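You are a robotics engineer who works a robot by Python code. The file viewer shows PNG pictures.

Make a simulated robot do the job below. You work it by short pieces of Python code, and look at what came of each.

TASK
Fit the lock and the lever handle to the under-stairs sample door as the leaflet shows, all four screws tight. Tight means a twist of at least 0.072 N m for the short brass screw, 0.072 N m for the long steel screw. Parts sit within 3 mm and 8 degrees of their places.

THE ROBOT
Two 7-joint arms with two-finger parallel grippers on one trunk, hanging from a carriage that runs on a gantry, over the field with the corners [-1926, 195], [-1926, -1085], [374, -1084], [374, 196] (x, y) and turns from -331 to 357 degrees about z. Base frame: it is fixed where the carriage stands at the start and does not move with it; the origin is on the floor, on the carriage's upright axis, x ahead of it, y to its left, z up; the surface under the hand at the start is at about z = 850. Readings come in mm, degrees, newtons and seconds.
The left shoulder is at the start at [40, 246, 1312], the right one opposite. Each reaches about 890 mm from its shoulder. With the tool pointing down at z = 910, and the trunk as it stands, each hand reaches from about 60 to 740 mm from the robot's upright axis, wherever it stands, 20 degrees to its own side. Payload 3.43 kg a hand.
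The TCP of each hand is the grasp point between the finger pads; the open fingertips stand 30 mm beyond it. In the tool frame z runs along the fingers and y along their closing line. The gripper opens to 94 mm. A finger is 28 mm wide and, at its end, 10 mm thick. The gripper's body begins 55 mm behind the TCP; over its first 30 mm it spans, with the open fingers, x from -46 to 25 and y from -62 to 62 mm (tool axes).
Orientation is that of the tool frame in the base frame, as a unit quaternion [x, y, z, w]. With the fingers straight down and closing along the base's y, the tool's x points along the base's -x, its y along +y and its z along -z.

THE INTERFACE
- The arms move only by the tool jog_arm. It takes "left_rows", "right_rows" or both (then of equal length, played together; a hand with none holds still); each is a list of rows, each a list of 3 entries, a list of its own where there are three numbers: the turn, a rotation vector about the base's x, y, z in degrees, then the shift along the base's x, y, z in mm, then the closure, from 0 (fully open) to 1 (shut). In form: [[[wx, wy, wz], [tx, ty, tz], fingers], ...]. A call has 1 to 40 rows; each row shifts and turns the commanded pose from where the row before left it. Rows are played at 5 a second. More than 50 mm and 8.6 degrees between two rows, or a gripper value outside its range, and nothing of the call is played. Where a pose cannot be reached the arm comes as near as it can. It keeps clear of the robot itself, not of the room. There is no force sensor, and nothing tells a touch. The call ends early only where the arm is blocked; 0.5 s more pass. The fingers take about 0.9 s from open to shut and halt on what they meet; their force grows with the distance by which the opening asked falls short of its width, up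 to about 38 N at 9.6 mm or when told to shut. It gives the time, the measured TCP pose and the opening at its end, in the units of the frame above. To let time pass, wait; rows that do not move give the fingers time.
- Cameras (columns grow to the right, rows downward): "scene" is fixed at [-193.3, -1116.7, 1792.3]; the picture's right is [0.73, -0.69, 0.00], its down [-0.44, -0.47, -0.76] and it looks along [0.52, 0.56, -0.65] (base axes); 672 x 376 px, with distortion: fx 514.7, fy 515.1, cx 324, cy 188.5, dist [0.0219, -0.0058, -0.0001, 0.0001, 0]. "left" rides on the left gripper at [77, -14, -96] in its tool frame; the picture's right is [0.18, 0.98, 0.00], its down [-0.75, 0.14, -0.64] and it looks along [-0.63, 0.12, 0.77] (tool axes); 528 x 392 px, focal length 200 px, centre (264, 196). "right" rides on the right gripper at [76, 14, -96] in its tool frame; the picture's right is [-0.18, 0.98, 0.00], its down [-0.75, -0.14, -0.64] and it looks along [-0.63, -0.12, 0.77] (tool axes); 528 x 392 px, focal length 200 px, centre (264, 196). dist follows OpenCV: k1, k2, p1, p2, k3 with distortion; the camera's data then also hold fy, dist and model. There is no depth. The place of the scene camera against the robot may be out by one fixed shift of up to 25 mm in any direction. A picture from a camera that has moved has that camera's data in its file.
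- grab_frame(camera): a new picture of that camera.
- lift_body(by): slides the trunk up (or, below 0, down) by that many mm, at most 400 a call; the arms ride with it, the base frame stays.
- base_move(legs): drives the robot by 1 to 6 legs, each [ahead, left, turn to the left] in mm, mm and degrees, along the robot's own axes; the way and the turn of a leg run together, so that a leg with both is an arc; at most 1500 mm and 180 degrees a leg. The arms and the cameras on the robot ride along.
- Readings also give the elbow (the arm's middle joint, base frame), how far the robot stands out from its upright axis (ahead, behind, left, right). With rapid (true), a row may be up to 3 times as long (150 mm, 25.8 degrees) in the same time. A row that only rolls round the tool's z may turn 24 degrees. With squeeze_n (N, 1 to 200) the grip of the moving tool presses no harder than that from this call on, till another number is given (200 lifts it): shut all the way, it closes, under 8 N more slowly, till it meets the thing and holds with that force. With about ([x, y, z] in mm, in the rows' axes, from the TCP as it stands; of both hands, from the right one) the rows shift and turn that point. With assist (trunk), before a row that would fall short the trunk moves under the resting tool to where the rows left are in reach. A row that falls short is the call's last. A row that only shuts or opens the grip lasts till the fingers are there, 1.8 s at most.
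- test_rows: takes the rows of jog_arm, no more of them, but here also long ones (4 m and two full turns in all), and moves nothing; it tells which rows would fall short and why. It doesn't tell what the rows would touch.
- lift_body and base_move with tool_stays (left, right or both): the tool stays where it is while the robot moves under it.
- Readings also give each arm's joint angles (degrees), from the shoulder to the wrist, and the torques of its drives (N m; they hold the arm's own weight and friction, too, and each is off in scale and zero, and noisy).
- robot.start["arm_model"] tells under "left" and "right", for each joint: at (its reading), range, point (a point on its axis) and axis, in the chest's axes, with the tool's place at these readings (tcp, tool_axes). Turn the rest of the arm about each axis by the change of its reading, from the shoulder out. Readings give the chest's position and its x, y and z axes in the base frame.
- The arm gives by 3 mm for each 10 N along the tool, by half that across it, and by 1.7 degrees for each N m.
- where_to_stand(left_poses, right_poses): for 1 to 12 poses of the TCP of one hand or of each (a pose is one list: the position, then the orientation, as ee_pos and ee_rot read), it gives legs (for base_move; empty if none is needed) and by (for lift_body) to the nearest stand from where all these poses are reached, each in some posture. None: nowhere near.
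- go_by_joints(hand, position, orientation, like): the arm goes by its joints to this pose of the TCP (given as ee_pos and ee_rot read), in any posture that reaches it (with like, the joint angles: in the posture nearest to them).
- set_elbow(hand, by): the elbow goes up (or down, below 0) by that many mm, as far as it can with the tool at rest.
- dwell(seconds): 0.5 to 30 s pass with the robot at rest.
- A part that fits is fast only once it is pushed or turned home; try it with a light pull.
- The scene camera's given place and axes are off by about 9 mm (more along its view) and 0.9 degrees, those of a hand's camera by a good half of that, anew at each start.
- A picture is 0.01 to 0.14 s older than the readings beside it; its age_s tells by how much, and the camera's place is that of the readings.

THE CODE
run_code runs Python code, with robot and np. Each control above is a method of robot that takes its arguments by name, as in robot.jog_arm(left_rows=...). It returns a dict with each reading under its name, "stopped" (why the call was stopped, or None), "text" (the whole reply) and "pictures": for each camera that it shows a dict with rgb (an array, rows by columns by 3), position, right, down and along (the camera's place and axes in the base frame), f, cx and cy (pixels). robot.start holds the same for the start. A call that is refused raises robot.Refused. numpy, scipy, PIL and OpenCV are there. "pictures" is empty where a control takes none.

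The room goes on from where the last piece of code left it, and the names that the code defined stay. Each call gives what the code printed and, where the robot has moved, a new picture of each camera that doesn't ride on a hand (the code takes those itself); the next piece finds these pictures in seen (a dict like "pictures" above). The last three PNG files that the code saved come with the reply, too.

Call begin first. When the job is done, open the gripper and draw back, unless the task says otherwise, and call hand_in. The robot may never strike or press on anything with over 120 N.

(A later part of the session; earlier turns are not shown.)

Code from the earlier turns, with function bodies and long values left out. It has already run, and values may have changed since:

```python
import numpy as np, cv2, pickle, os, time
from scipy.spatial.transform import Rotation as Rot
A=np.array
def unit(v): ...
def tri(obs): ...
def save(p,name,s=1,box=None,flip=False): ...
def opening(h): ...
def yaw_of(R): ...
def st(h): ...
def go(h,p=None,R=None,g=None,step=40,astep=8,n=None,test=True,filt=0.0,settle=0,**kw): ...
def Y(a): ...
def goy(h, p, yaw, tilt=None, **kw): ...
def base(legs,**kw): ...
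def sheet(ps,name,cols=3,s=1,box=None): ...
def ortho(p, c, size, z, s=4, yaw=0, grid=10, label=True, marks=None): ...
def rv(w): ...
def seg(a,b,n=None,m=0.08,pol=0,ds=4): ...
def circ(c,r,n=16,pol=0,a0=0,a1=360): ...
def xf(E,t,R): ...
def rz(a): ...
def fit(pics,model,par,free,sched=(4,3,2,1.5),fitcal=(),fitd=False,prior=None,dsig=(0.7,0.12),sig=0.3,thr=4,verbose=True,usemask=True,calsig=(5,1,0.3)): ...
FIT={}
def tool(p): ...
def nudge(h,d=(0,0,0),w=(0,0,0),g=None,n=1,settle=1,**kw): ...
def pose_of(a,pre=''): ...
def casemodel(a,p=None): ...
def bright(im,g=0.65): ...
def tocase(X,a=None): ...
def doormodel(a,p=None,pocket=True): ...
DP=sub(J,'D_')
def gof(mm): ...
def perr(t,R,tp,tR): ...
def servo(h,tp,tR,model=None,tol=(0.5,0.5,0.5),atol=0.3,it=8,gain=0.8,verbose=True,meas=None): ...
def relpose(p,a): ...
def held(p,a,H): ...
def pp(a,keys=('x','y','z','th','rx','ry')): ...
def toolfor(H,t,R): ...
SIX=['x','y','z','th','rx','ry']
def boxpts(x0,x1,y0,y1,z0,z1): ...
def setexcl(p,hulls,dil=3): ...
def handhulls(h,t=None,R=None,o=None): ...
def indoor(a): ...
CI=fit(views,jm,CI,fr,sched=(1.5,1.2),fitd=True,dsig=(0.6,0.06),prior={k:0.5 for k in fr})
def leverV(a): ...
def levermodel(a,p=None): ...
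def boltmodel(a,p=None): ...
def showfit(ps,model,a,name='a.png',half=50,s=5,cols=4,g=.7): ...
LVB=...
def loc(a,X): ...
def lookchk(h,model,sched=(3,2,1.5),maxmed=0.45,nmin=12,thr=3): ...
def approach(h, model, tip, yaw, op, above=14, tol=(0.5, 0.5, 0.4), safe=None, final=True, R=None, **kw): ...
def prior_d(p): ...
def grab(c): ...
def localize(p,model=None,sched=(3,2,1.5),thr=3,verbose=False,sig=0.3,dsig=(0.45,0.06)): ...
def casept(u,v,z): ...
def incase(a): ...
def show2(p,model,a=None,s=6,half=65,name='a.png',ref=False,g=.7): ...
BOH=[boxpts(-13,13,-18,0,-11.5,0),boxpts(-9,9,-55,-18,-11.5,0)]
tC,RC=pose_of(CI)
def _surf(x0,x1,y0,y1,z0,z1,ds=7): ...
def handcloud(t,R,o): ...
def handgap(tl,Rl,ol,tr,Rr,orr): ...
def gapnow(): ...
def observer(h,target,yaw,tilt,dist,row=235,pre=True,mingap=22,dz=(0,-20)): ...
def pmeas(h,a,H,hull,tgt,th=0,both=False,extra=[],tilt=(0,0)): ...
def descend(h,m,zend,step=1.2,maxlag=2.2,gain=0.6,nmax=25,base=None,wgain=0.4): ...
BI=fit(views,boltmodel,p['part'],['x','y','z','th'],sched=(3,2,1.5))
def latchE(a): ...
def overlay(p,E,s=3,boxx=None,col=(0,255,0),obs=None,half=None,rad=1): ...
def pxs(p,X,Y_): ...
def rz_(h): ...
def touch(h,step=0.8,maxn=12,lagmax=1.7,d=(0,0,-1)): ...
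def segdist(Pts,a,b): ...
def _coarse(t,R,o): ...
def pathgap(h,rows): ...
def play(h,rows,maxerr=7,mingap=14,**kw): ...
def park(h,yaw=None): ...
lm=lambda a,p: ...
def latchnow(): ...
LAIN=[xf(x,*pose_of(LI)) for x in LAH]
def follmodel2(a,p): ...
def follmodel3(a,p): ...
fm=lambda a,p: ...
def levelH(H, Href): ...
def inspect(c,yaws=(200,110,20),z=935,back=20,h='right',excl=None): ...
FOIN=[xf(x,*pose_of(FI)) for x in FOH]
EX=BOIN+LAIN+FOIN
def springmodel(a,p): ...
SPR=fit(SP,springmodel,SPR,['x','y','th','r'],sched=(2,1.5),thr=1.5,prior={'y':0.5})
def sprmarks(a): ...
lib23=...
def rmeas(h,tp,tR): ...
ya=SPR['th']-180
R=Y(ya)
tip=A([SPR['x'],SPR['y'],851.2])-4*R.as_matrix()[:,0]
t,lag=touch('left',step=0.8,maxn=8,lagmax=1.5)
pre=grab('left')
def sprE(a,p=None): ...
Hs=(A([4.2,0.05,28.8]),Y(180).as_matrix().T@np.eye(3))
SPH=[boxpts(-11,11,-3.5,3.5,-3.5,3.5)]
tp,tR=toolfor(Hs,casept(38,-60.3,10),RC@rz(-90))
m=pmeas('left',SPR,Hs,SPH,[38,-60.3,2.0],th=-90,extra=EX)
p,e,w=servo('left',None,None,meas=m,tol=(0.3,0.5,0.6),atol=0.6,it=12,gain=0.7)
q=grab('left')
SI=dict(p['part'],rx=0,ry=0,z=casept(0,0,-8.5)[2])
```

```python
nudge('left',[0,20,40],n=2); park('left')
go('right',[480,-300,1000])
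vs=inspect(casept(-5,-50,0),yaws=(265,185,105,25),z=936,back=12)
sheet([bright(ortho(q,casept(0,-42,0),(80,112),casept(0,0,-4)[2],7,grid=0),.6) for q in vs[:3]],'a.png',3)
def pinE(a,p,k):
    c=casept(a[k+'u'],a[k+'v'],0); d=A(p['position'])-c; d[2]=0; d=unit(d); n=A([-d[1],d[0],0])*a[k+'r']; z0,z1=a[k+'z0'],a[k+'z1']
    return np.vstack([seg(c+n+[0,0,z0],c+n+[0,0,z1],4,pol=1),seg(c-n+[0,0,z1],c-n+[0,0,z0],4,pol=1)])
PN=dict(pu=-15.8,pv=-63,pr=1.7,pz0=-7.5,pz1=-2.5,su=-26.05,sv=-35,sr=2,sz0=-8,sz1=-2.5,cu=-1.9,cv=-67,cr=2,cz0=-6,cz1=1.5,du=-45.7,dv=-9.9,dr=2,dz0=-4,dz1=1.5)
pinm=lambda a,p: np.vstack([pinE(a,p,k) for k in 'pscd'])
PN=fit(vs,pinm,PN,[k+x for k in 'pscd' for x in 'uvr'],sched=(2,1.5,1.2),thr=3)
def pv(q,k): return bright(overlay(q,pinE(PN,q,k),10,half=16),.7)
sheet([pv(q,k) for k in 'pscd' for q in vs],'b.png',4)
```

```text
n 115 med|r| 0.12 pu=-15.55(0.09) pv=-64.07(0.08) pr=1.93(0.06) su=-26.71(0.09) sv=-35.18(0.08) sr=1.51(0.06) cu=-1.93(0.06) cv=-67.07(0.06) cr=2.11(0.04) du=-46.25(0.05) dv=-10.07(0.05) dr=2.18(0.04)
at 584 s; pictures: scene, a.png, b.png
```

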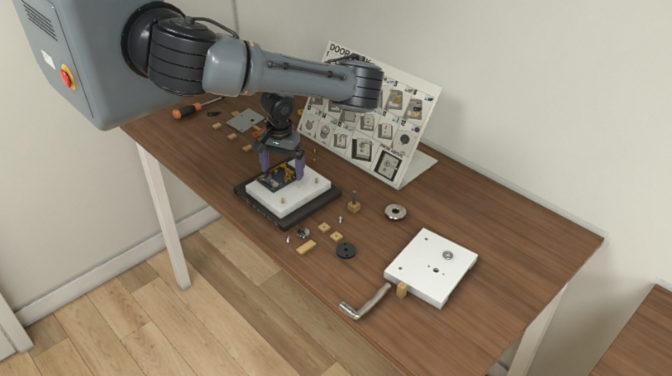

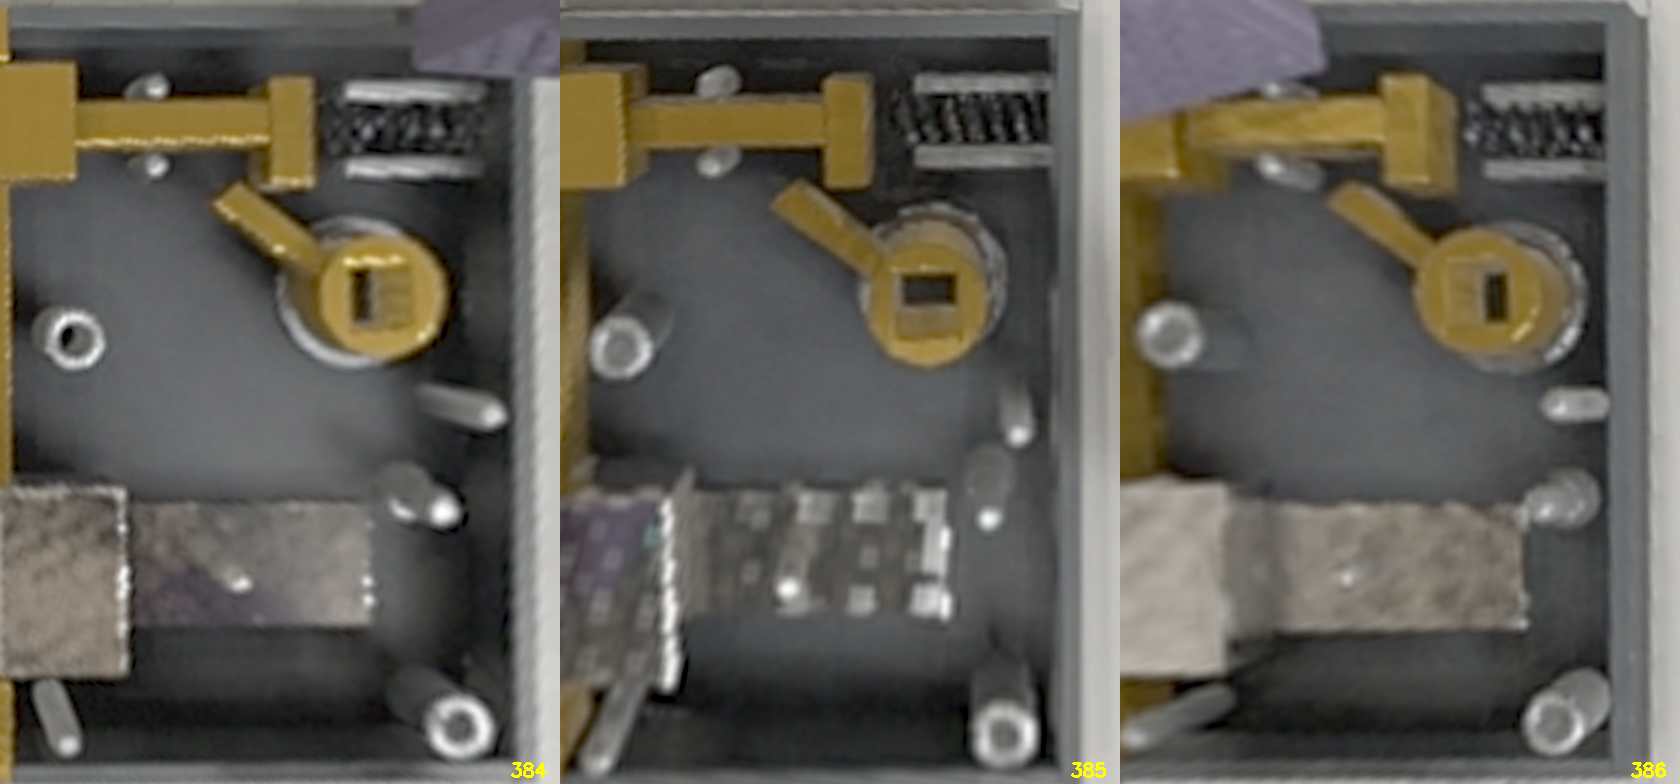

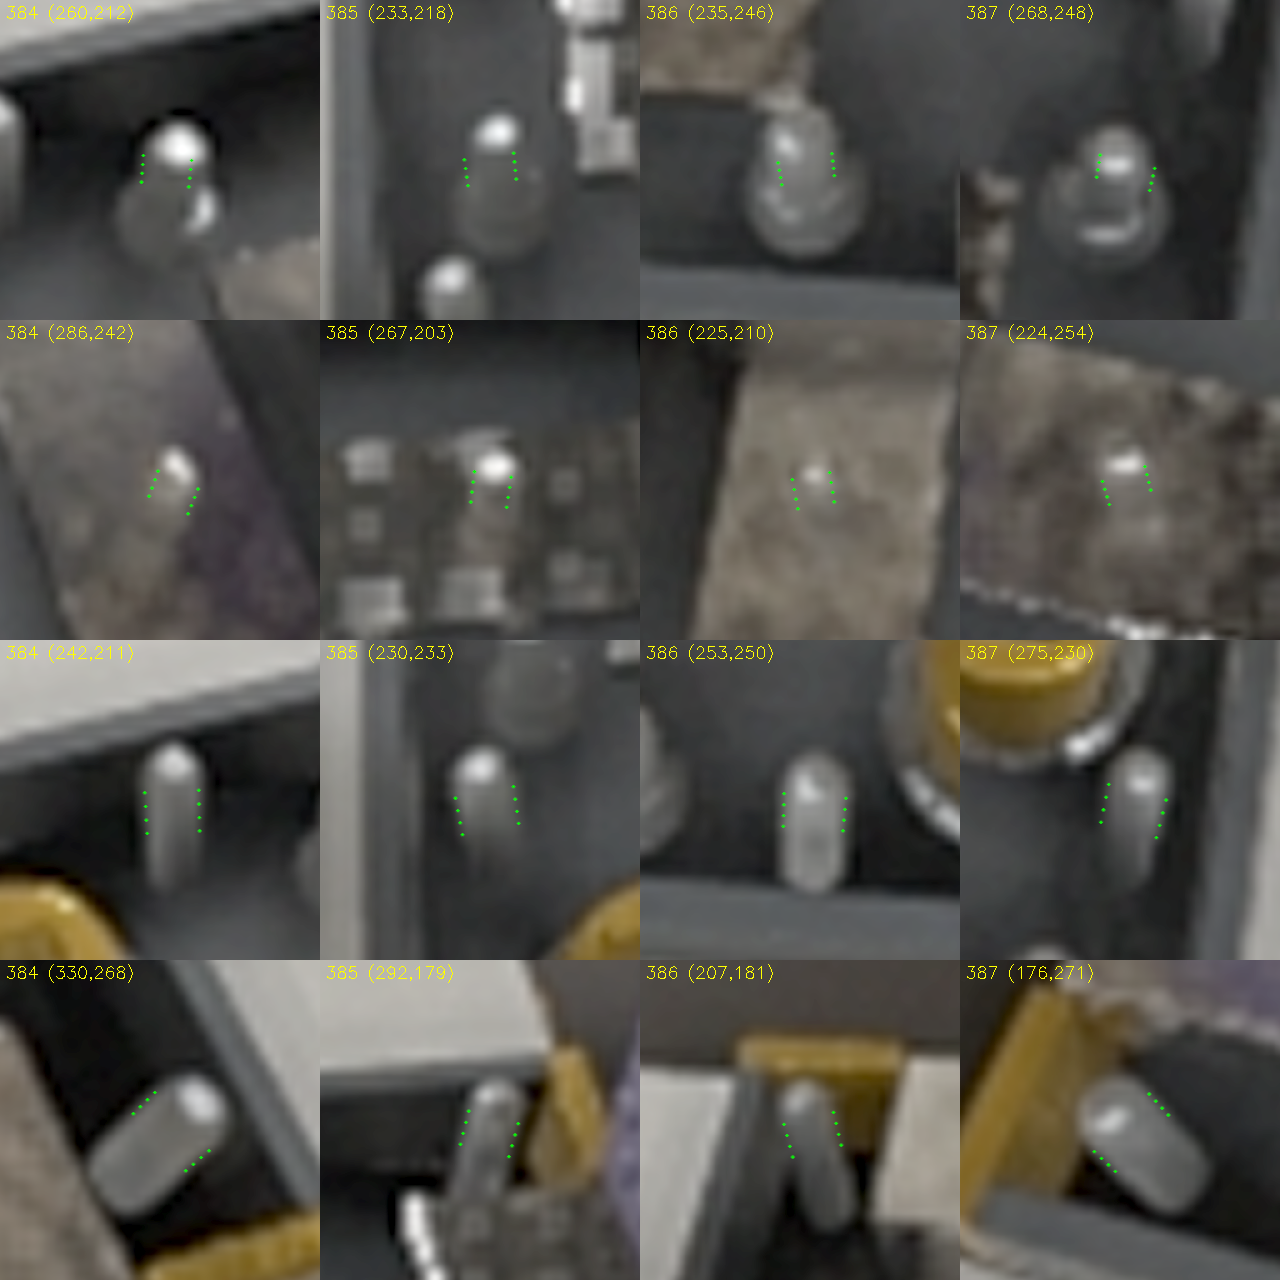

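```python
for k,l in (('p',[(177,150),(495,137),(803,140),(1115,160)]),('s',[(175,467),(495,468),(815,478),(1125,465)]),('c',[(173,768),(483,772),(815,785),(1140,775)])):
    for q in vs: overlay(q,pinE(PN,q,k),10,half=16)
    X,e=tri([(q,)+pxs(q,*u) for q,u in zip(vs,l)]); print(k,tocase(X,CI),e)
B2=fit(vs,boltmodel,BI,['x','y','th','hl','hw','L','tw'],sched=(2.5,1.5,1.2)); print(incase(B2))
C2=fit(vs,lambda a,p: np.vstack([doormodel(DP,pocket=False),casemodel(a)]),CI,['x','y','th'],sched=(1.5,1.2),fitd=True); print(pp(C2),pp(CI))
showfit(vs,boltmodel,B2,half=50,s=4,cols=4)
```

```text
p [-16.06 -63.41  -1.21] [0.2, 0.17, 0.58, 0.44]
s [-26.42 -35.48  -1.87] [0.38, 0.54, 0.63, 0.23]
c [ -2.07 -67.15   3.78] [0.25, 0.32, 0.45, 0.19]
n 153 med|r| 0.16 x=459.03(0.05) y=-177.77(0.05) th=-0.18(0.09) hl=18.32(0.08) hw=26.36(0.07) L=55.15(0.09) tw=18.12(0.07)
(array([-25.95,  -0.87,  -0.58]), array([-0.16,  0.09, -0.32]))
n 906 med|r| 0.14 x=484.80(0.05) y=-176.29(0.03) th=0.48(0.03)
x=484.80 y=-176.29 z=897.77 th=0.48 rx=-0.01 ry=0.03 x=484.97 y=-176.84 z=897.77 th=0.14 rx=-0.01 ry=0.03
at 584 s; pictures: a.png
```

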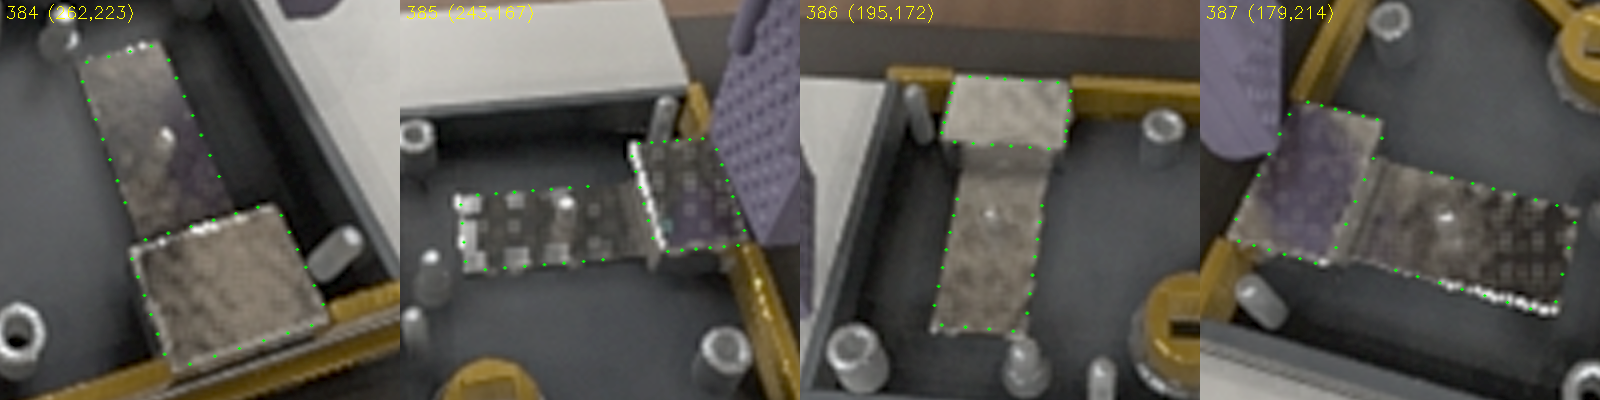

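```python
def updcase(vs):
    global CI,tC,RC
    C2=fit(vs,lambda a,p: np.vstack([doormodel(DP,pocket=False),casemodel(a)]),CI,['x','y','th'],sched=(1.5,1.2),fitd=True,verbose=False); CI=C2; tC,RC=pose_of(CI); print('case',indoor(CI))
updcase(vs)
B2=fit(vs,boltmodel,B2,['x','y','th'],sched=(1.5,1.2)); print(incase(B2)); BI=B2
def toolmeas(h,uvz,yaw):
    def m():
        p=grab(h); setexcl(p,EX+handhulls(h,*tool(p))[:4],2); localize(p,sched=(4,2.5,1.5)); t,R=tool(p); e,w=perr(t,R,casept(*uvz)+[0,0,30],Y(CI['th']+yaw)); return p,e,w
    return m
goy('right',casept(-26.2,-9.3,45),180,g=gof(22.5),filt=0.5,settle=1)
nudge('right',[0,0,-12])
servo('right',None,None,meas=toolmeas('right',(-26.2,-9.3,2),180),tol=(0.6,0.4,0.8),atol=0.6)
nudge('right',[0,0,-6.5],n=3)
p,e,w=servo('right',None,None,meas=toolmeas('right',(-26.2,-8.9,-5),180),tol=(0.8,0.25,1.0),atol=0.6,gain=0.7,it=10)
nudge('right',g=1,settle=2,squeeze_n=15); print(opening('right'))
p,e,w=toolmeas('right',(-26.2,-8.9,-5),180)(); print(e)
nudge('right',g=gof(22.5),settle=2,squeeze_n=200); nudge('right',[0,0,20],n=3)
vs=inspect(casept(-22,-35,0),yaws=(185,100,25),z=936,back=12); updcase(vs)
BI=fit(vs,boltmodel,BI,['x','y','th'],sched=(2.5,1.5,1.2)); print(incase(BI)); print('stump',tocase(loc(BI,[-0.3,-34.6,0]),CI))
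showfit(vs,boltmodel,BI,half=50,s=5,cols=3)
```

```text
case (array([0.06, 0.19, 5.73]), array([-0.  ,  0.03,  0.32]))
n 154 med|r| 0.17 x=458.97(0.05) y=-177.38(0.03) th=-0.04(0.09)
(array([-25.84,  -0.88,  -0.58]), array([-0.16,  0.09, -0.51]))
servo 1 e [ 0.42 -0.18  0.52] w [ 0.09 -0.02  0.42] (190, 0.14, [0.09, 0.09, 0.08]) id 389
servo 1 e [-0.57  0.04 -0.21] w [ 0.1   0.04 -0.08] (191, 0.14, [0.09, 0.09, 0.08]) id 391
17.3
[ 0.01 -0.38 -0.09]
case (array([0.13, 0.2 , 5.73]), array([-0.  ,  0.03,  0.29]))
n 113 med|r| 0.19 x=458.89(0.06) y=-177.44(0.04) th=0.28(0.11)
(array([-26.  ,  -0.96,  -0.58]), array([-0.16,  0.09, -0.15]))
stump [-26.39 -35.56  -0.48]
at 601 s; pictures: scene, a.png
```

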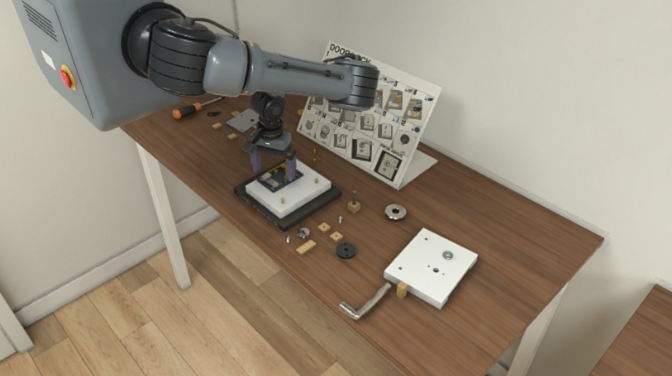

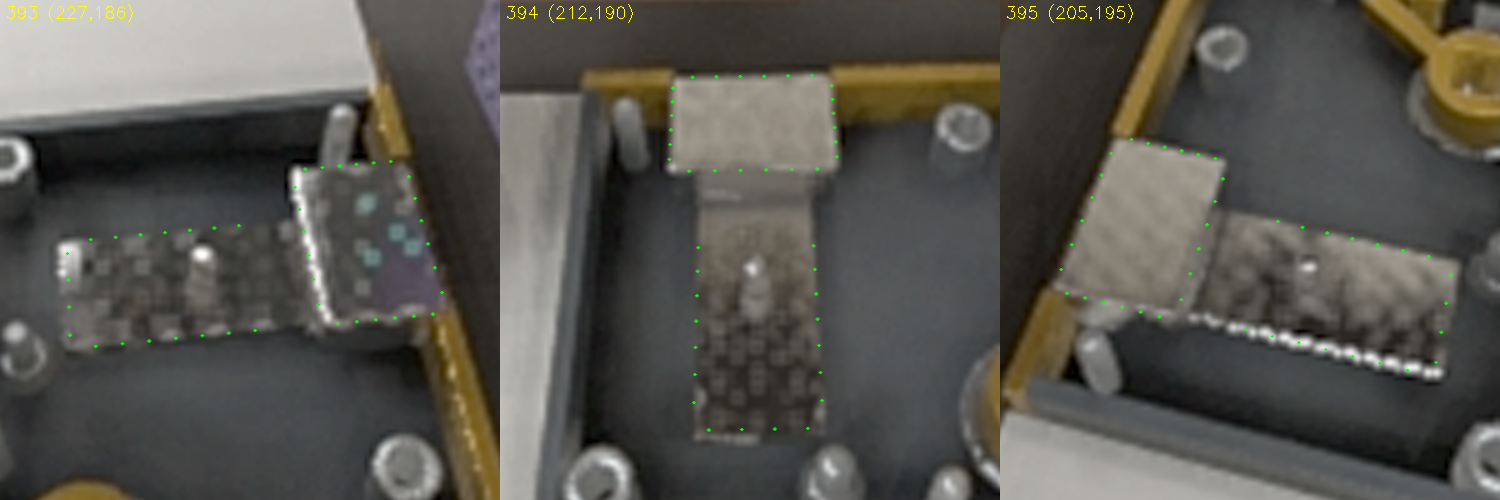

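```python
op=50
goy('right',casept(-26.2,-20.5+op/2,45),180,g=gof(op),filt=0.5,settle=1)
nudge('right',[0,0,-12])
servo('right',None,None,meas=toolmeas('right',(-26.2,-20.5+op/2,2),180),tol=(0.6,0.4,0.8),atol=0.6)
nudge('right',[0,0,-6],n=3)
def boltnow():
    p,e,w=toolmeas('right',(-26.2,0,-4),180)(); setexcl(p,handhulls('right',*tool(p))[:4],1)
    b=fit([p],boltmodel,BI,['x','y'],sched=(2.5,1.5),verbose=False); return p,b,incase(b)[0],tocase(tool(p)[0],CI)
for k in range(10):
    p,b,t,tt=boltnow(); print(k,'bolt',t,'rear finger face',round(tt[1]-opening('right')/2,2),'z',round(tt[2]-30,2),FIT['n'],FIT['med'])
    if t[1]>-0.25: break
    nudge('right',[0,0.5,0])
show2(p,boltmodel,b)
```

```text
servo 1 e [-0.21 -0.4  -0.  ] w [ 0.01  0.02 -0.06] (189, 0.16, [0.1, 0.09, 0.09]) id 397
0 bolt [-25.75  -0.91  -0.58] rear finger face -20.07 z -3.85 31 0.2389956311417938
1 bolt [-25.85  -2.13  -0.58] rear finger face -19.36 z -3.85 29 0.23558395530828663
2 bolt [-26.    -1.15  -0.58] rear finger face -18.64 z -3.83 30 0.25229445718488447
3 bolt [-26.    -1.33  -0.58] rear finger face -18.62 z -3.85 30 0.28836700400015725
4 bolt [-25.99  -1.36  -0.58] rear finger face -18.64 z -3.84 30 0.2145995982643621
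5 bolt [-26.08  -0.88  -0.58] rear finger face -17.96 z -3.81 30 0.20858949261049414
6 bolt [-25.96  -0.05  -0.58] rear finger face -17.26 z -3.88 29 0.23637655811087938
at 612 s; pictures: scene, a.png
```

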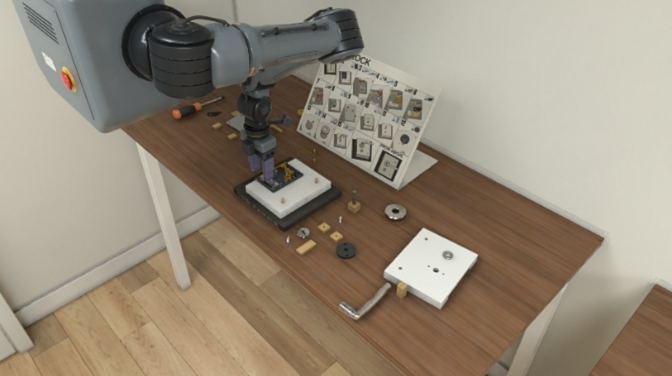

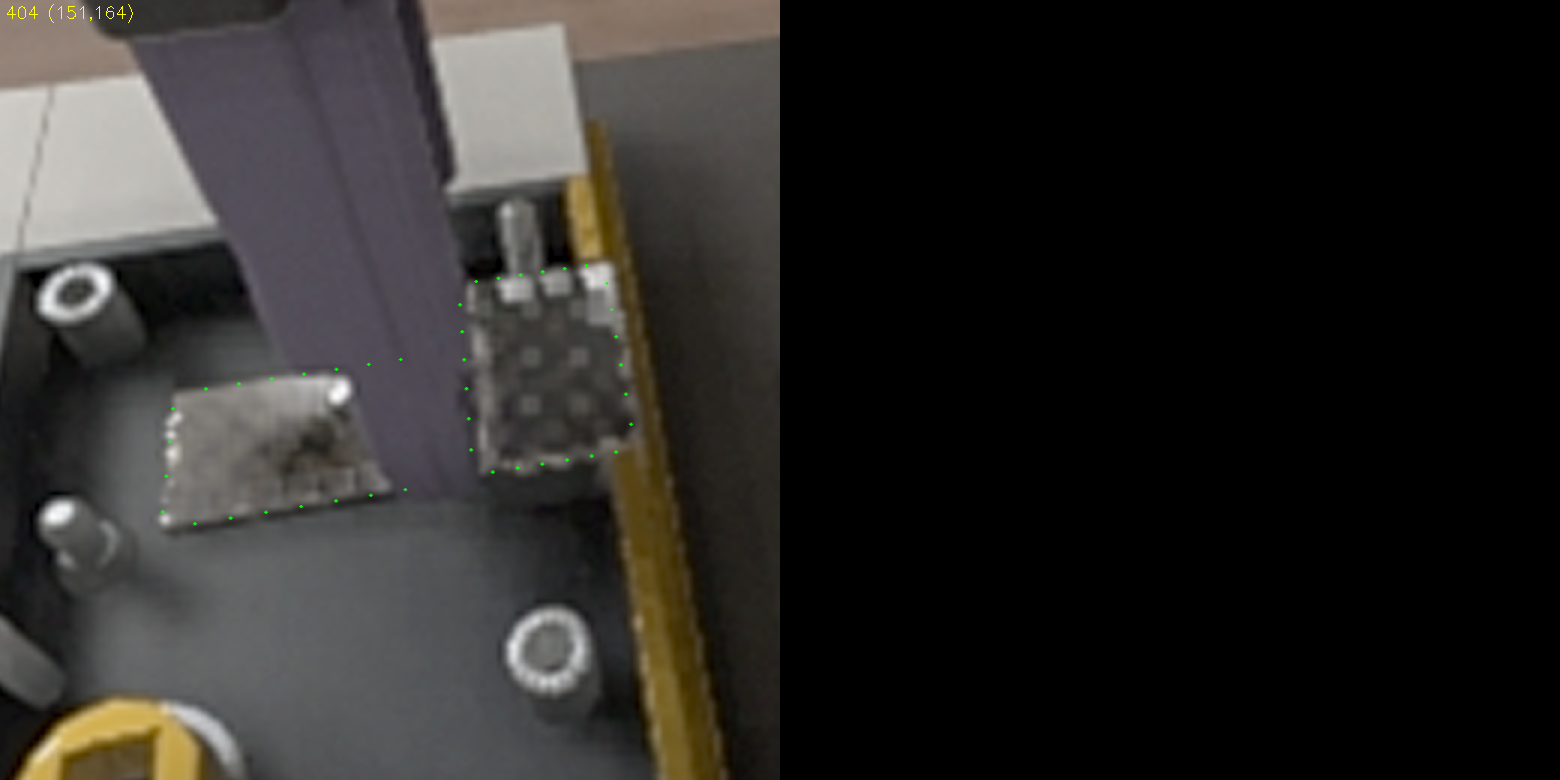

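```python
nudge('right',[0,-1.6,0]); nudge('right',[0,0,20],n=3)
vs=inspect(casept(-22,-35,0),yaws=(185,100,25),z=936,back=12); updcase(vs)
BI=fit(vs,boltmodel,b,['x','y','th'],sched=(2.5,1.5,1.2)); print(incase(BI)); STUMP=tocase(loc(BI,[-0.3,-34.6,0]),CI); print('stump',STUMP)
def tipE(a,p=None): return np.vstack([circ(casept(STUMP[0],STUMP[1],-2.5),2,8),circ(casept(-16.06,-63.4,-2),2,8),boltmodel(BI)])
showfit(vs,tipE,BI,half=55,s=5,cols=3)
```

```text
case (array([0.05, 0.17, 5.73]), array([-0.  ,  0.03,  0.35]))
n 120 med|r| 0.14 x=458.75(0.06) y=-175.38(0.04) th=0.16(0.11)
(array([-26.04,   1.16,  -0.58]), array([-0.16,  0.09, -0.33]))
stump [-26.54 -33.44  -0.48]
at 620 s; pictures: scene, a.png
```

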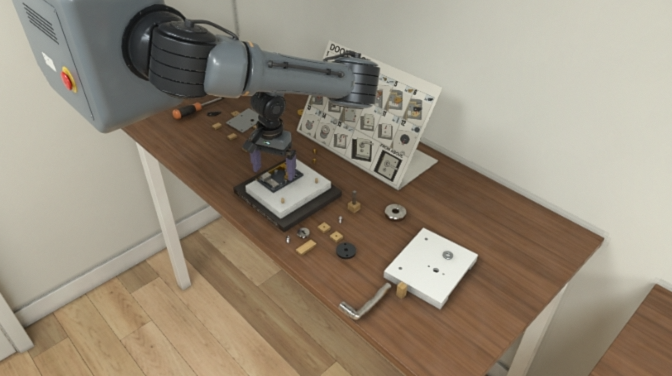

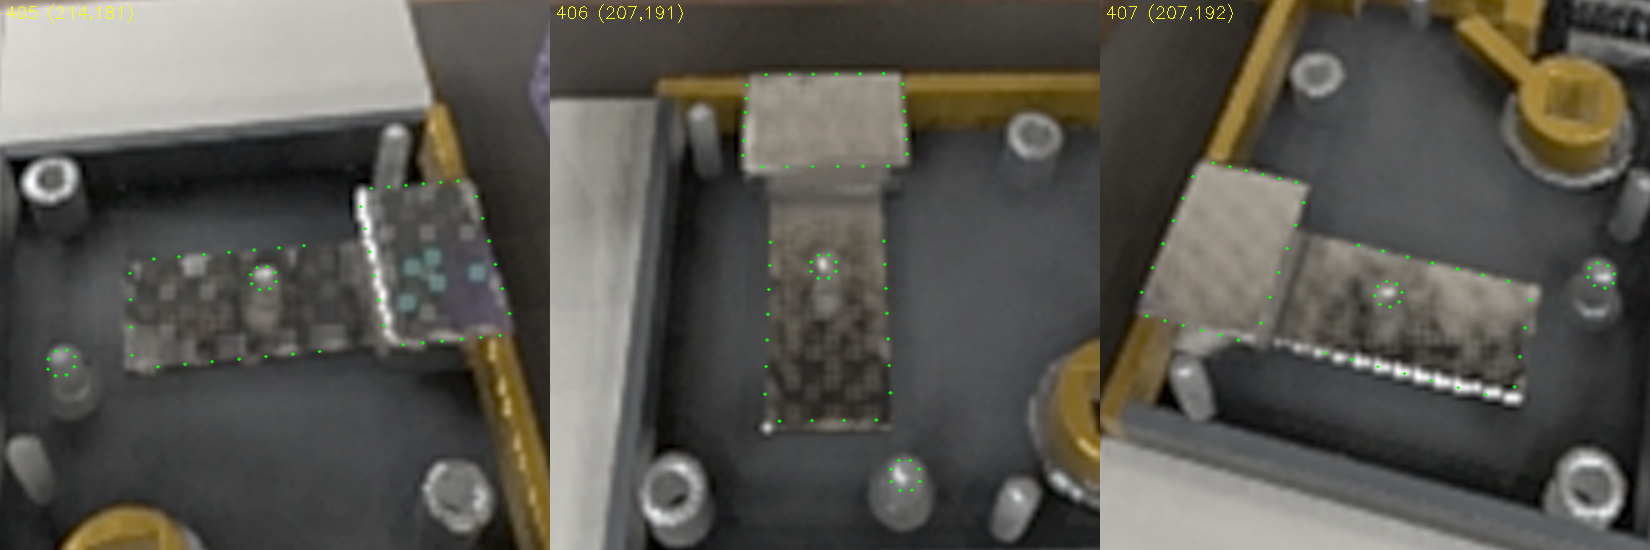

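```python
op=94
goy('right',casept(-22,3.5-op/2,45),180,g=0,filt=0.5,settle=1)
nudge('right',[0,0,-12])
servo('right',None,None,meas=toolmeas('right',(-22,3.5-op/2,3),180),tol=(0.8,0.6,0.8),atol=0.6)
nudge('right',[0,0,-6.3],n=3)
for k in range(9):
    p,e,w=toolmeas('right',(-22,0,-3.5),180)(); tt=tocase(tool(p)[0],CI); f=tt[1]+opening('right')/2; print(k,'front pad at',round(f,2),'z',round(tt[2]-30,2))
    if f<0.2: break
    nudge('right',[0,-0.6,0])
nudge('right',[0,2.5,0]); nudge('right',[0,0,16],n=3)
vs=inspect(casept(-22,-35,0),yaws=(185,100,25),z=936,back=12); updcase(vs)
BI=fit(vs,boltmodel,BI,['x','y','th'],sched=(2.5,1.5,1.2)); print(incase(BI)); STUMP=tocase(loc(BI,[-0.3,-34.6,0]),CI); print('stump',STUMP,np.hypot(STUMP[0]+16.06,STUMP[1]+63.4))
showfit(vs,tipE,BI,half=55,s=5,cols=3)
```

```text
servo 0 e [ 0.15  0.42 -0.07] w [0.   0.02 0.31] (205, 0.18, [0.09, 0.12, 0.07]) id 408
0 front pad at 3.2 z -2.88
1 front pad at 2.62 z -2.97
2 front pad at 1.25 z -3.0
3 front pad at 0.63 z -3.99
4 front pad at 0.61 z -4.03
5 front pad at -0.36 z -3.04
case (array([ 0.18, -0.06,  5.73]), array([-0.  ,  0.03,  0.27]))
n 117 med|r| 0.21 x=458.59(0.06) y=-176.61(0.04) th=-0.02(0.11)
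(array([-26.34,   0.13,  -0.58]), array([-0.16,  0.09, -0.44]))
stump [-26.9  -34.47  -0.48] 30.895737657216255
at 637 s; pictures: scene, a.png
```

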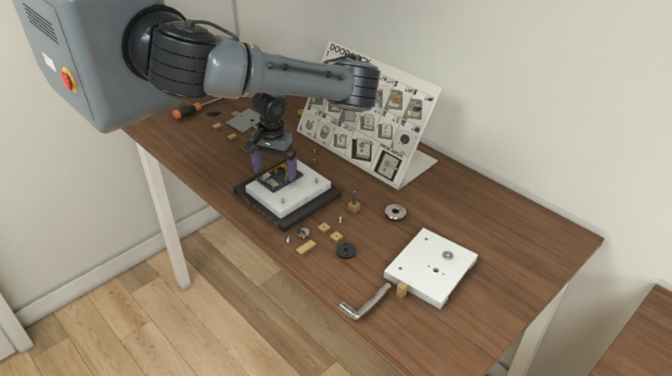

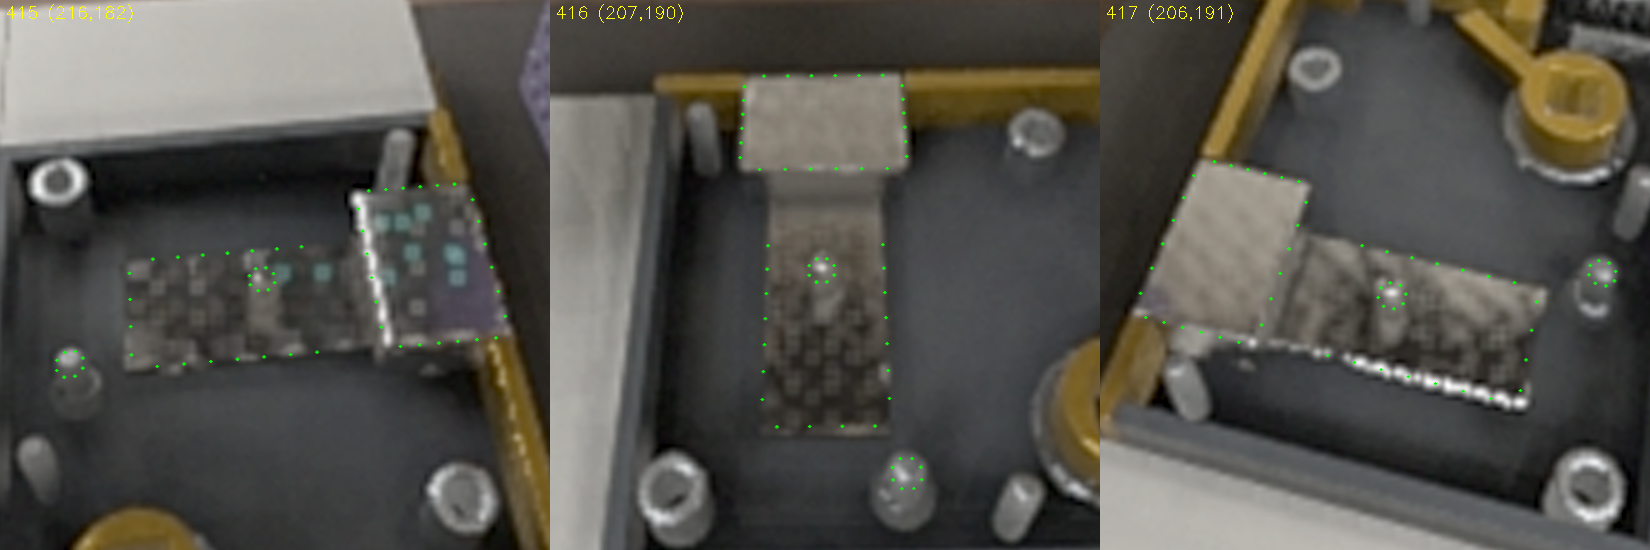

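```python
BOIN=[xf(x,*pose_of(BI)) for x in BOH]; EX=BOIN+LAIN+FOIN
PIV=A([-16.06,-63.4])
park('right'); base([[85,70,0]])
def leverpick(h,a,flipyaw,op,vc=21,wrap=0,safe=None):
    V=leverV(a); e=unit(V[1]-V[0]); ang=np.degrees(np.arctan2(e[1],e[0]))   # direction of the straight edge
    n=A([e[1],-e[0],0]); umin=min(V@n); umax=V[0]@n
    c=n*(umin+umax)/2+e*vc; print('width',umax-umin)
    ya=a['th']+ang+flipyaw+wrap; tip=loc(a,c); tip[2]=852.2
    lm=lambda _,p: levermodel(a)
    p=approach(h,lm,tip,ya,op,above=10,tol=(0.8,0.8,1.0),safe=safe,thr=2)
    t,lag=touch(h,step=0.7,maxn=10,lagmax=1.3)
    p=lookchk(h,lm,thr=2); return p,lag
goy('left',[740,110,960],-110)
p,lag=leverpick('left',LVB,-180,38,safe=45)
print(relpose(p,LVB)[0],tool(p)[0]); save(bright(overlay(p,levermodel(LVB),6,half=70)),'a.png')
```

```text
base [228.7, -71.8, -0.3] [226.9, -72.4, 1406.6]
width 28.635624451544412
servo 3 e [ 0.15 -0.33 -0.39] w [ 0.14 -0.04  0.09] (47, 0.12, [0.16, 0.19, 0.28]) id 421
servo 1 e [ 0.42 -0.06  0.25] w [-0.15  0.2  -0.18] (47, 0.11, [0.16, 0.18, 0.26]) id 423
touch [(881.12, 0.5, 24.59), (879.43, -0.8, 22.52), (879.42, 0.2, 22.45), (879.42, 0.8, 22.34), (879.42, 1.4, 22.83)]
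[-21.01   7.64  28.36] [796.3   45.94 880.41]
at 653 s; pictures: scene, a.png
```

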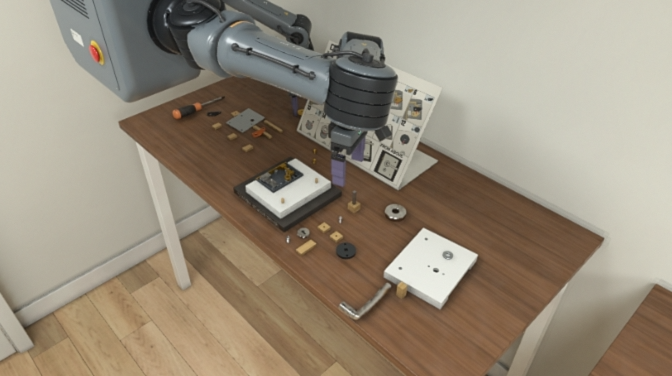

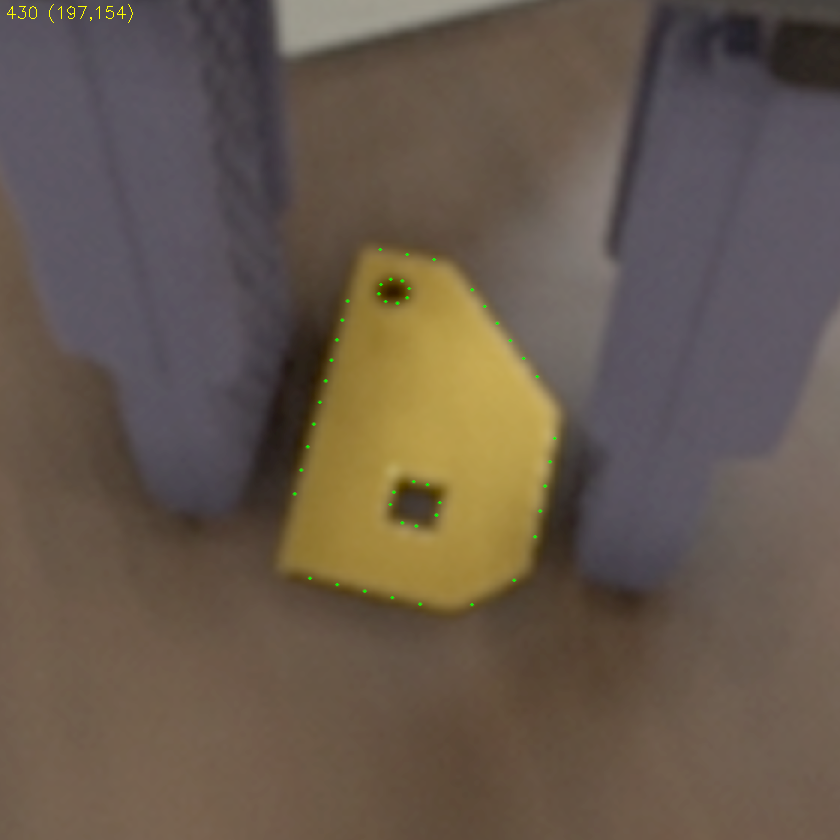

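```python
nudge('left',[0,0,0.5]); p=lookchk('left',lambda _,p: levermodel(LVB),thr=2); H0=relpose(p,LVB); print(H0[0])
nudge('left',g=1,settle=3,squeeze_n=22); print(opening('left'))
nudge('left',[0,0,12],n=3); print(opening('left'))
def inhand(h,a,H0,model,zs=0.3,ts=2,thr=3,**kw):
    p=grab(h); a0=held(p,a,H0); b=fit([p],model,a0,SIX,sched=(4,3,2,1.2),prior={'z':zs,'rx':ts,'ry':ts},thr=thr,**kw); H=relpose(p,b)
    print('in hand',H[0],np.degrees(Rot.from_matrix(H[1]@H0[1].T).as_rotvec())); return p,b,H
p,b,Hv=inhand('left',LVB,H0,levermodel)
save(bright(overlay(p,levermodel(b),6,half=70)),'a.png')
```

```text
[-20.98   7.34  28.31]
26.5
26.5
n 45 med|r| 0.20 x=792.46(0.11) y=23.74(0.22) z=862.60(0.26) th=-28.08(0.25) rx=-1.07(0.53) ry=-1.38(0.82)
in hand [-20.53   8.89  28.83] [-1.71 -0.1  -1.24]
at 657 s; pictures: scene, a.png
```

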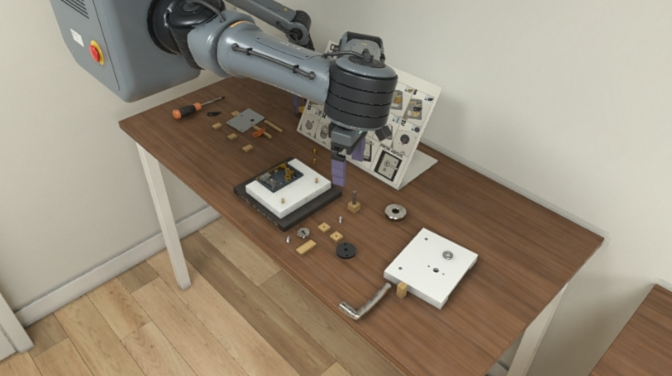

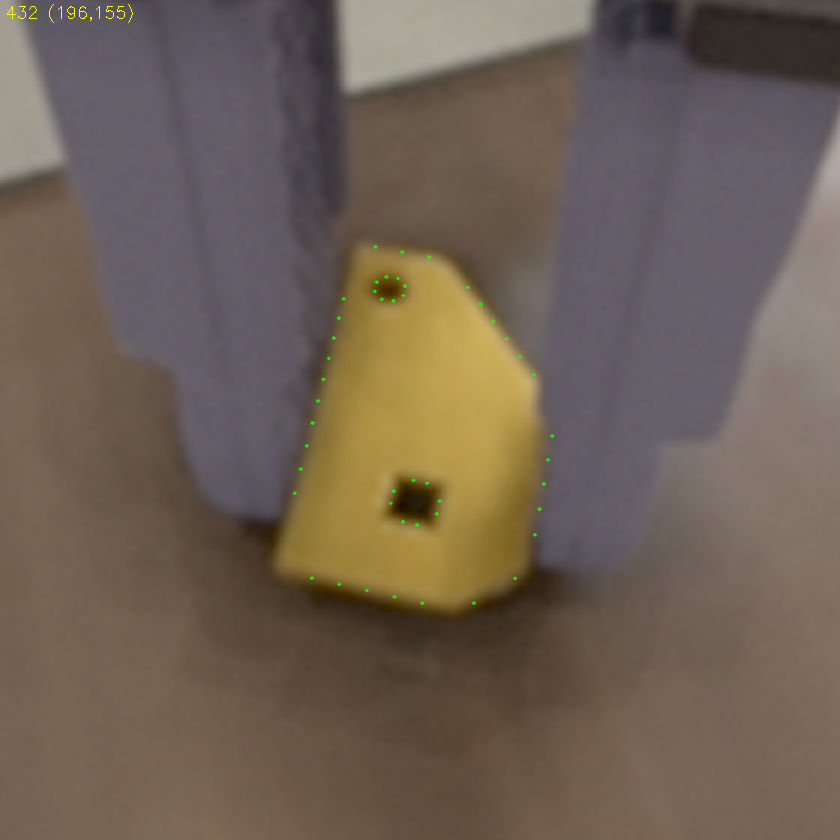

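```python
def flatfit(p,a,H0,model,z=None,thr=3,excl=True):
    H=(A([H0[0][0],H0[0][1],H0[0][2] if z is None else z]),H0[1]); a0=held(p,a,H)
    if excl: setexcl(p,handhulls(p['cam'],*tool(p),p['open'])[:4],1)
    b=fit([p],model,a0,['x','y','th'],sched=(4,3,2,1.2),thr=thr); p.pop('excl',None); H2=relpose(p,b); print(H2[0]); return b,H2
b,Hv=flatfit(p,LVB,H0,levermodel,28.2)
def leverhull(a): 
    V=leverV(a); return [np.vstack([V,V-[0,0,2]])]
def leverth(a):
    d=STUMP[:2]-PIV; return np.degrees(np.arctan2(d[1],d[0])-np.arctan2(a['gv'],a['gu']))
def levertarget(a):
    # share the difference in spacing between the two holes
    d=STUMP[:2]-PIV; L=np.linalg.norm(d); return PIV+0.25*(L-np.hypot(a['gu'],a['gv']))*d/L, leverth(a)
tg,th=levertarget(LVB); print(tg,th)
go('left',[780,70,960],step=15); go('left',[680,60,975],step=20); base([[-80,-70,0]])
tp,tR=toolfor(Hv,casept(tg[0],tg[1],14),rv([0,7,0])@RC@rz(th)); print(tp,yaw_of(tR))
go('left',tp+[0,0,30],Y(yaw_of(tR)),filt=0.6,step=20,astep=5); go('left',tp,tR,settle=1,filt=0.5,step=15); st('left')
m=pmeas('left',LVB,Hv,leverhull(LVB),[tg[0],tg[1],7],th=th,extra=EX,tilt=(0,7))
p,e,w=servo('left',None,None,meas=m,tol=(0.5,0.5,0.8),atol=0.6,it=8)
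def pinsE(a=None,p=None): return np.vstack([circ(casept(STUMP[0],STUMP[1],-2.5),2,8),circ(casept(PIV[0],PIV[1],-2),2,8)])
show2(p,lambda a: np.vstack([levermodel(a),pinsE()]),half=60,s=7)
```

```text
n 32 med|r| 0.14 x=792.79(0.11) y=24.09(0.07) th=-27.98(0.28)
[-20.07   9.01  28.2 ]
[-16.07 -63.37] 5.979043333792819
base [148.8, -141.4, -0.5] [147.5, -138.8, 1404.7]
[ 462.29 -220.81  941.11] -85.57368908282086
left pos [ 464.1 -222.4  939.2] yaw -85.7 z [-0.12, 0.002, -0.993] open 26.5 j [74.6, -6.1, -111.9, 84.9, -68.5, -6.6, 96.0] t 665.8
servo 5 e [ 0.11 -0.24  0.  ] w [-0.27  0.12 -0.1 ] (146, 0.22, [0.13, 0.11, 0.09]) id 438
at 669 s; pictures: scene, a.png
```

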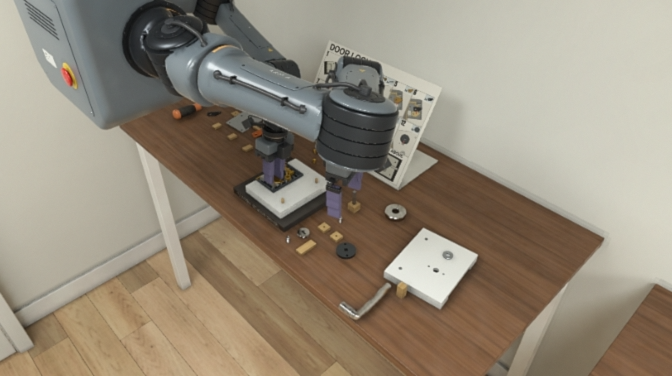

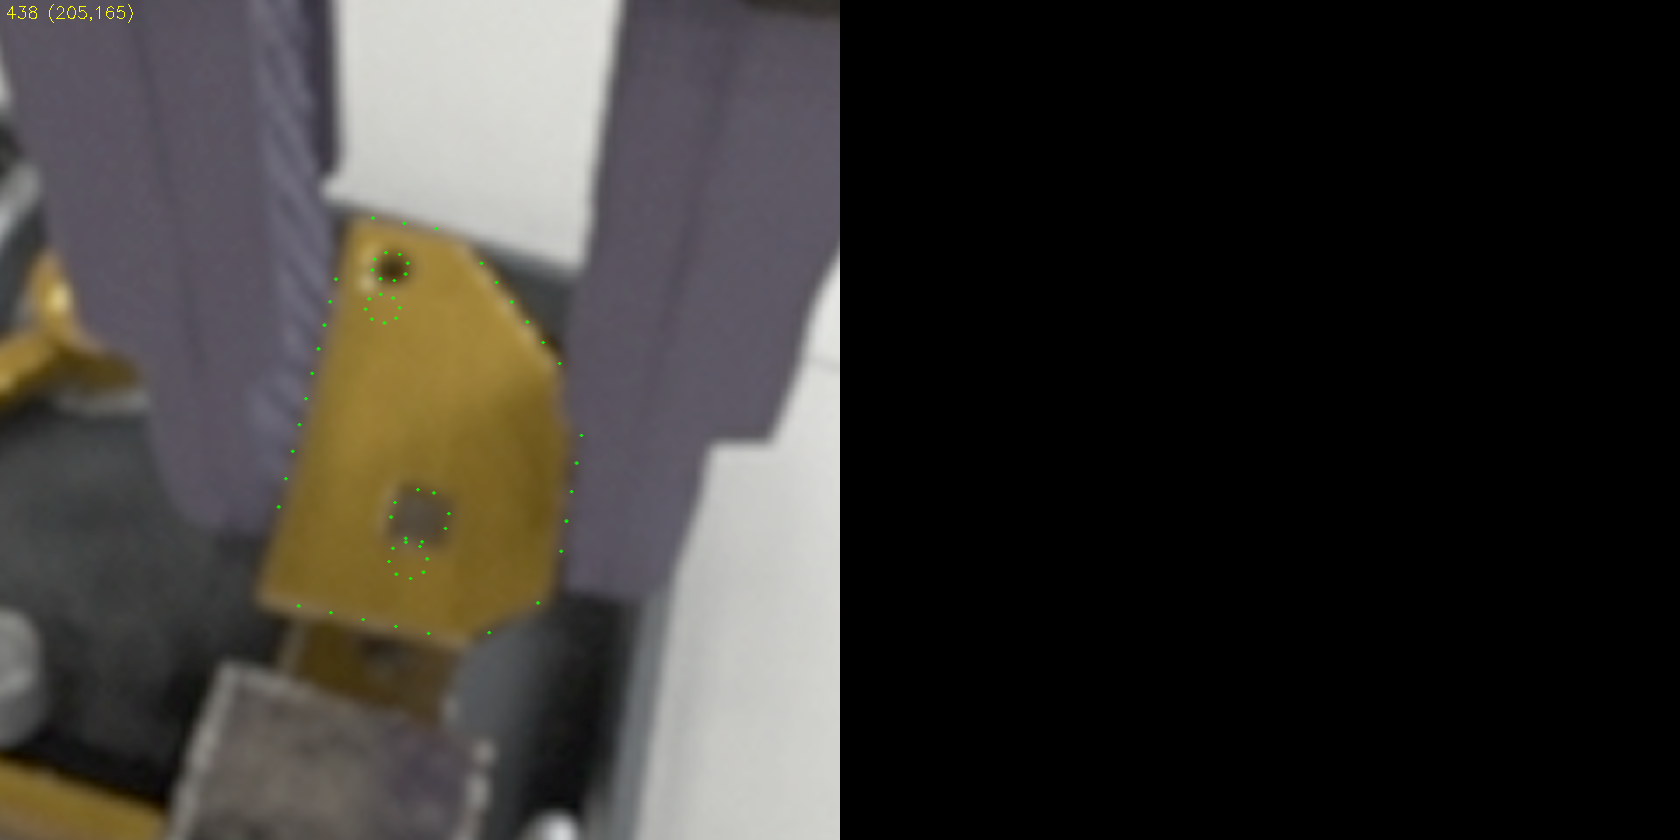

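```python
b,Hv=flatfit(p,LVB,Hv,levermodel)
def threadlever(h,a,Hv,tg,th,roll,zend):
    m=pmeas(h,a,Hv,leverhull(a),[tg[0],tg[1],2.8],th=th,extra=EX,tilt=(0,roll))
    p,e,w=servo(h,None,None,meas=m,tol=(0.3,0.3,0.7),atol=0.6,it=12,gain=0.7)
    return descend(h,m,zend,step=0.8,maxlag=1.7)
p,lag,b0=threadlever('left',LVB,Hv,tg,th,7,-1.3)
show2(p,lambda a: np.vstack([levermodel(a)]),half=60,s=7)
```

```text
n 29 med|r| 0.28 x=468.90(0.12) y=-239.24(0.08) th=5.94(0.32)
[-19.65   8.65  28.25]
servo 2 e [ 0.23 -0.01 -0.4 ] w [ 0.2   0.44 -0.07] (145, 0.22, [0.13, 0.11, 0.09]) id 441
0 443 at [-16.   -63.47   2.98] w [-0.18  0.18 -0.04] lag 0.5 [17.66 10.86  2.73 -0.2 ]
1 444 at [-16.07 -63.35   1.93] w [-0.2   0.06 -0.01] lag -0.0 [17.78 11.09  2.89 -0.15]
2 445 at [-17.13 -63.74   1.94] w [ 0.13 -0.03  0.01] lag 0.8 [17.83 11.1   3.01 -0.22]
3 446 at [-16.65 -62.91   0.94] w [ 0.24 -0.19 -0.03] lag 0.5 [17.39 10.66  2.35 -0.07]
4 447 at [-15.8  -63.53   0.74] w [ 0.2  -0.15 -0.03] lag 1.0 [17.85 10.59  2.27 -0.23]
5 448 at [-15.77 -63.35  -0.97] w [-0.06  0.11 -0.01] lag -0.1 [17.74 10.97  2.49 -0.11]
6 449 at [-15.75 -63.35  -0.99] w [-0.05  0.09 -0.01] lag 0.8 [18.23 10.67  2.24 -0.24]
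7 450 at [-15.93 -63.3   -2.12] w [-0.1   0.16 -0.  ] lag 0.3 [17.87 10.64  2.5  -0.2 ]
at 675 s; pictures: scene, a.png
```

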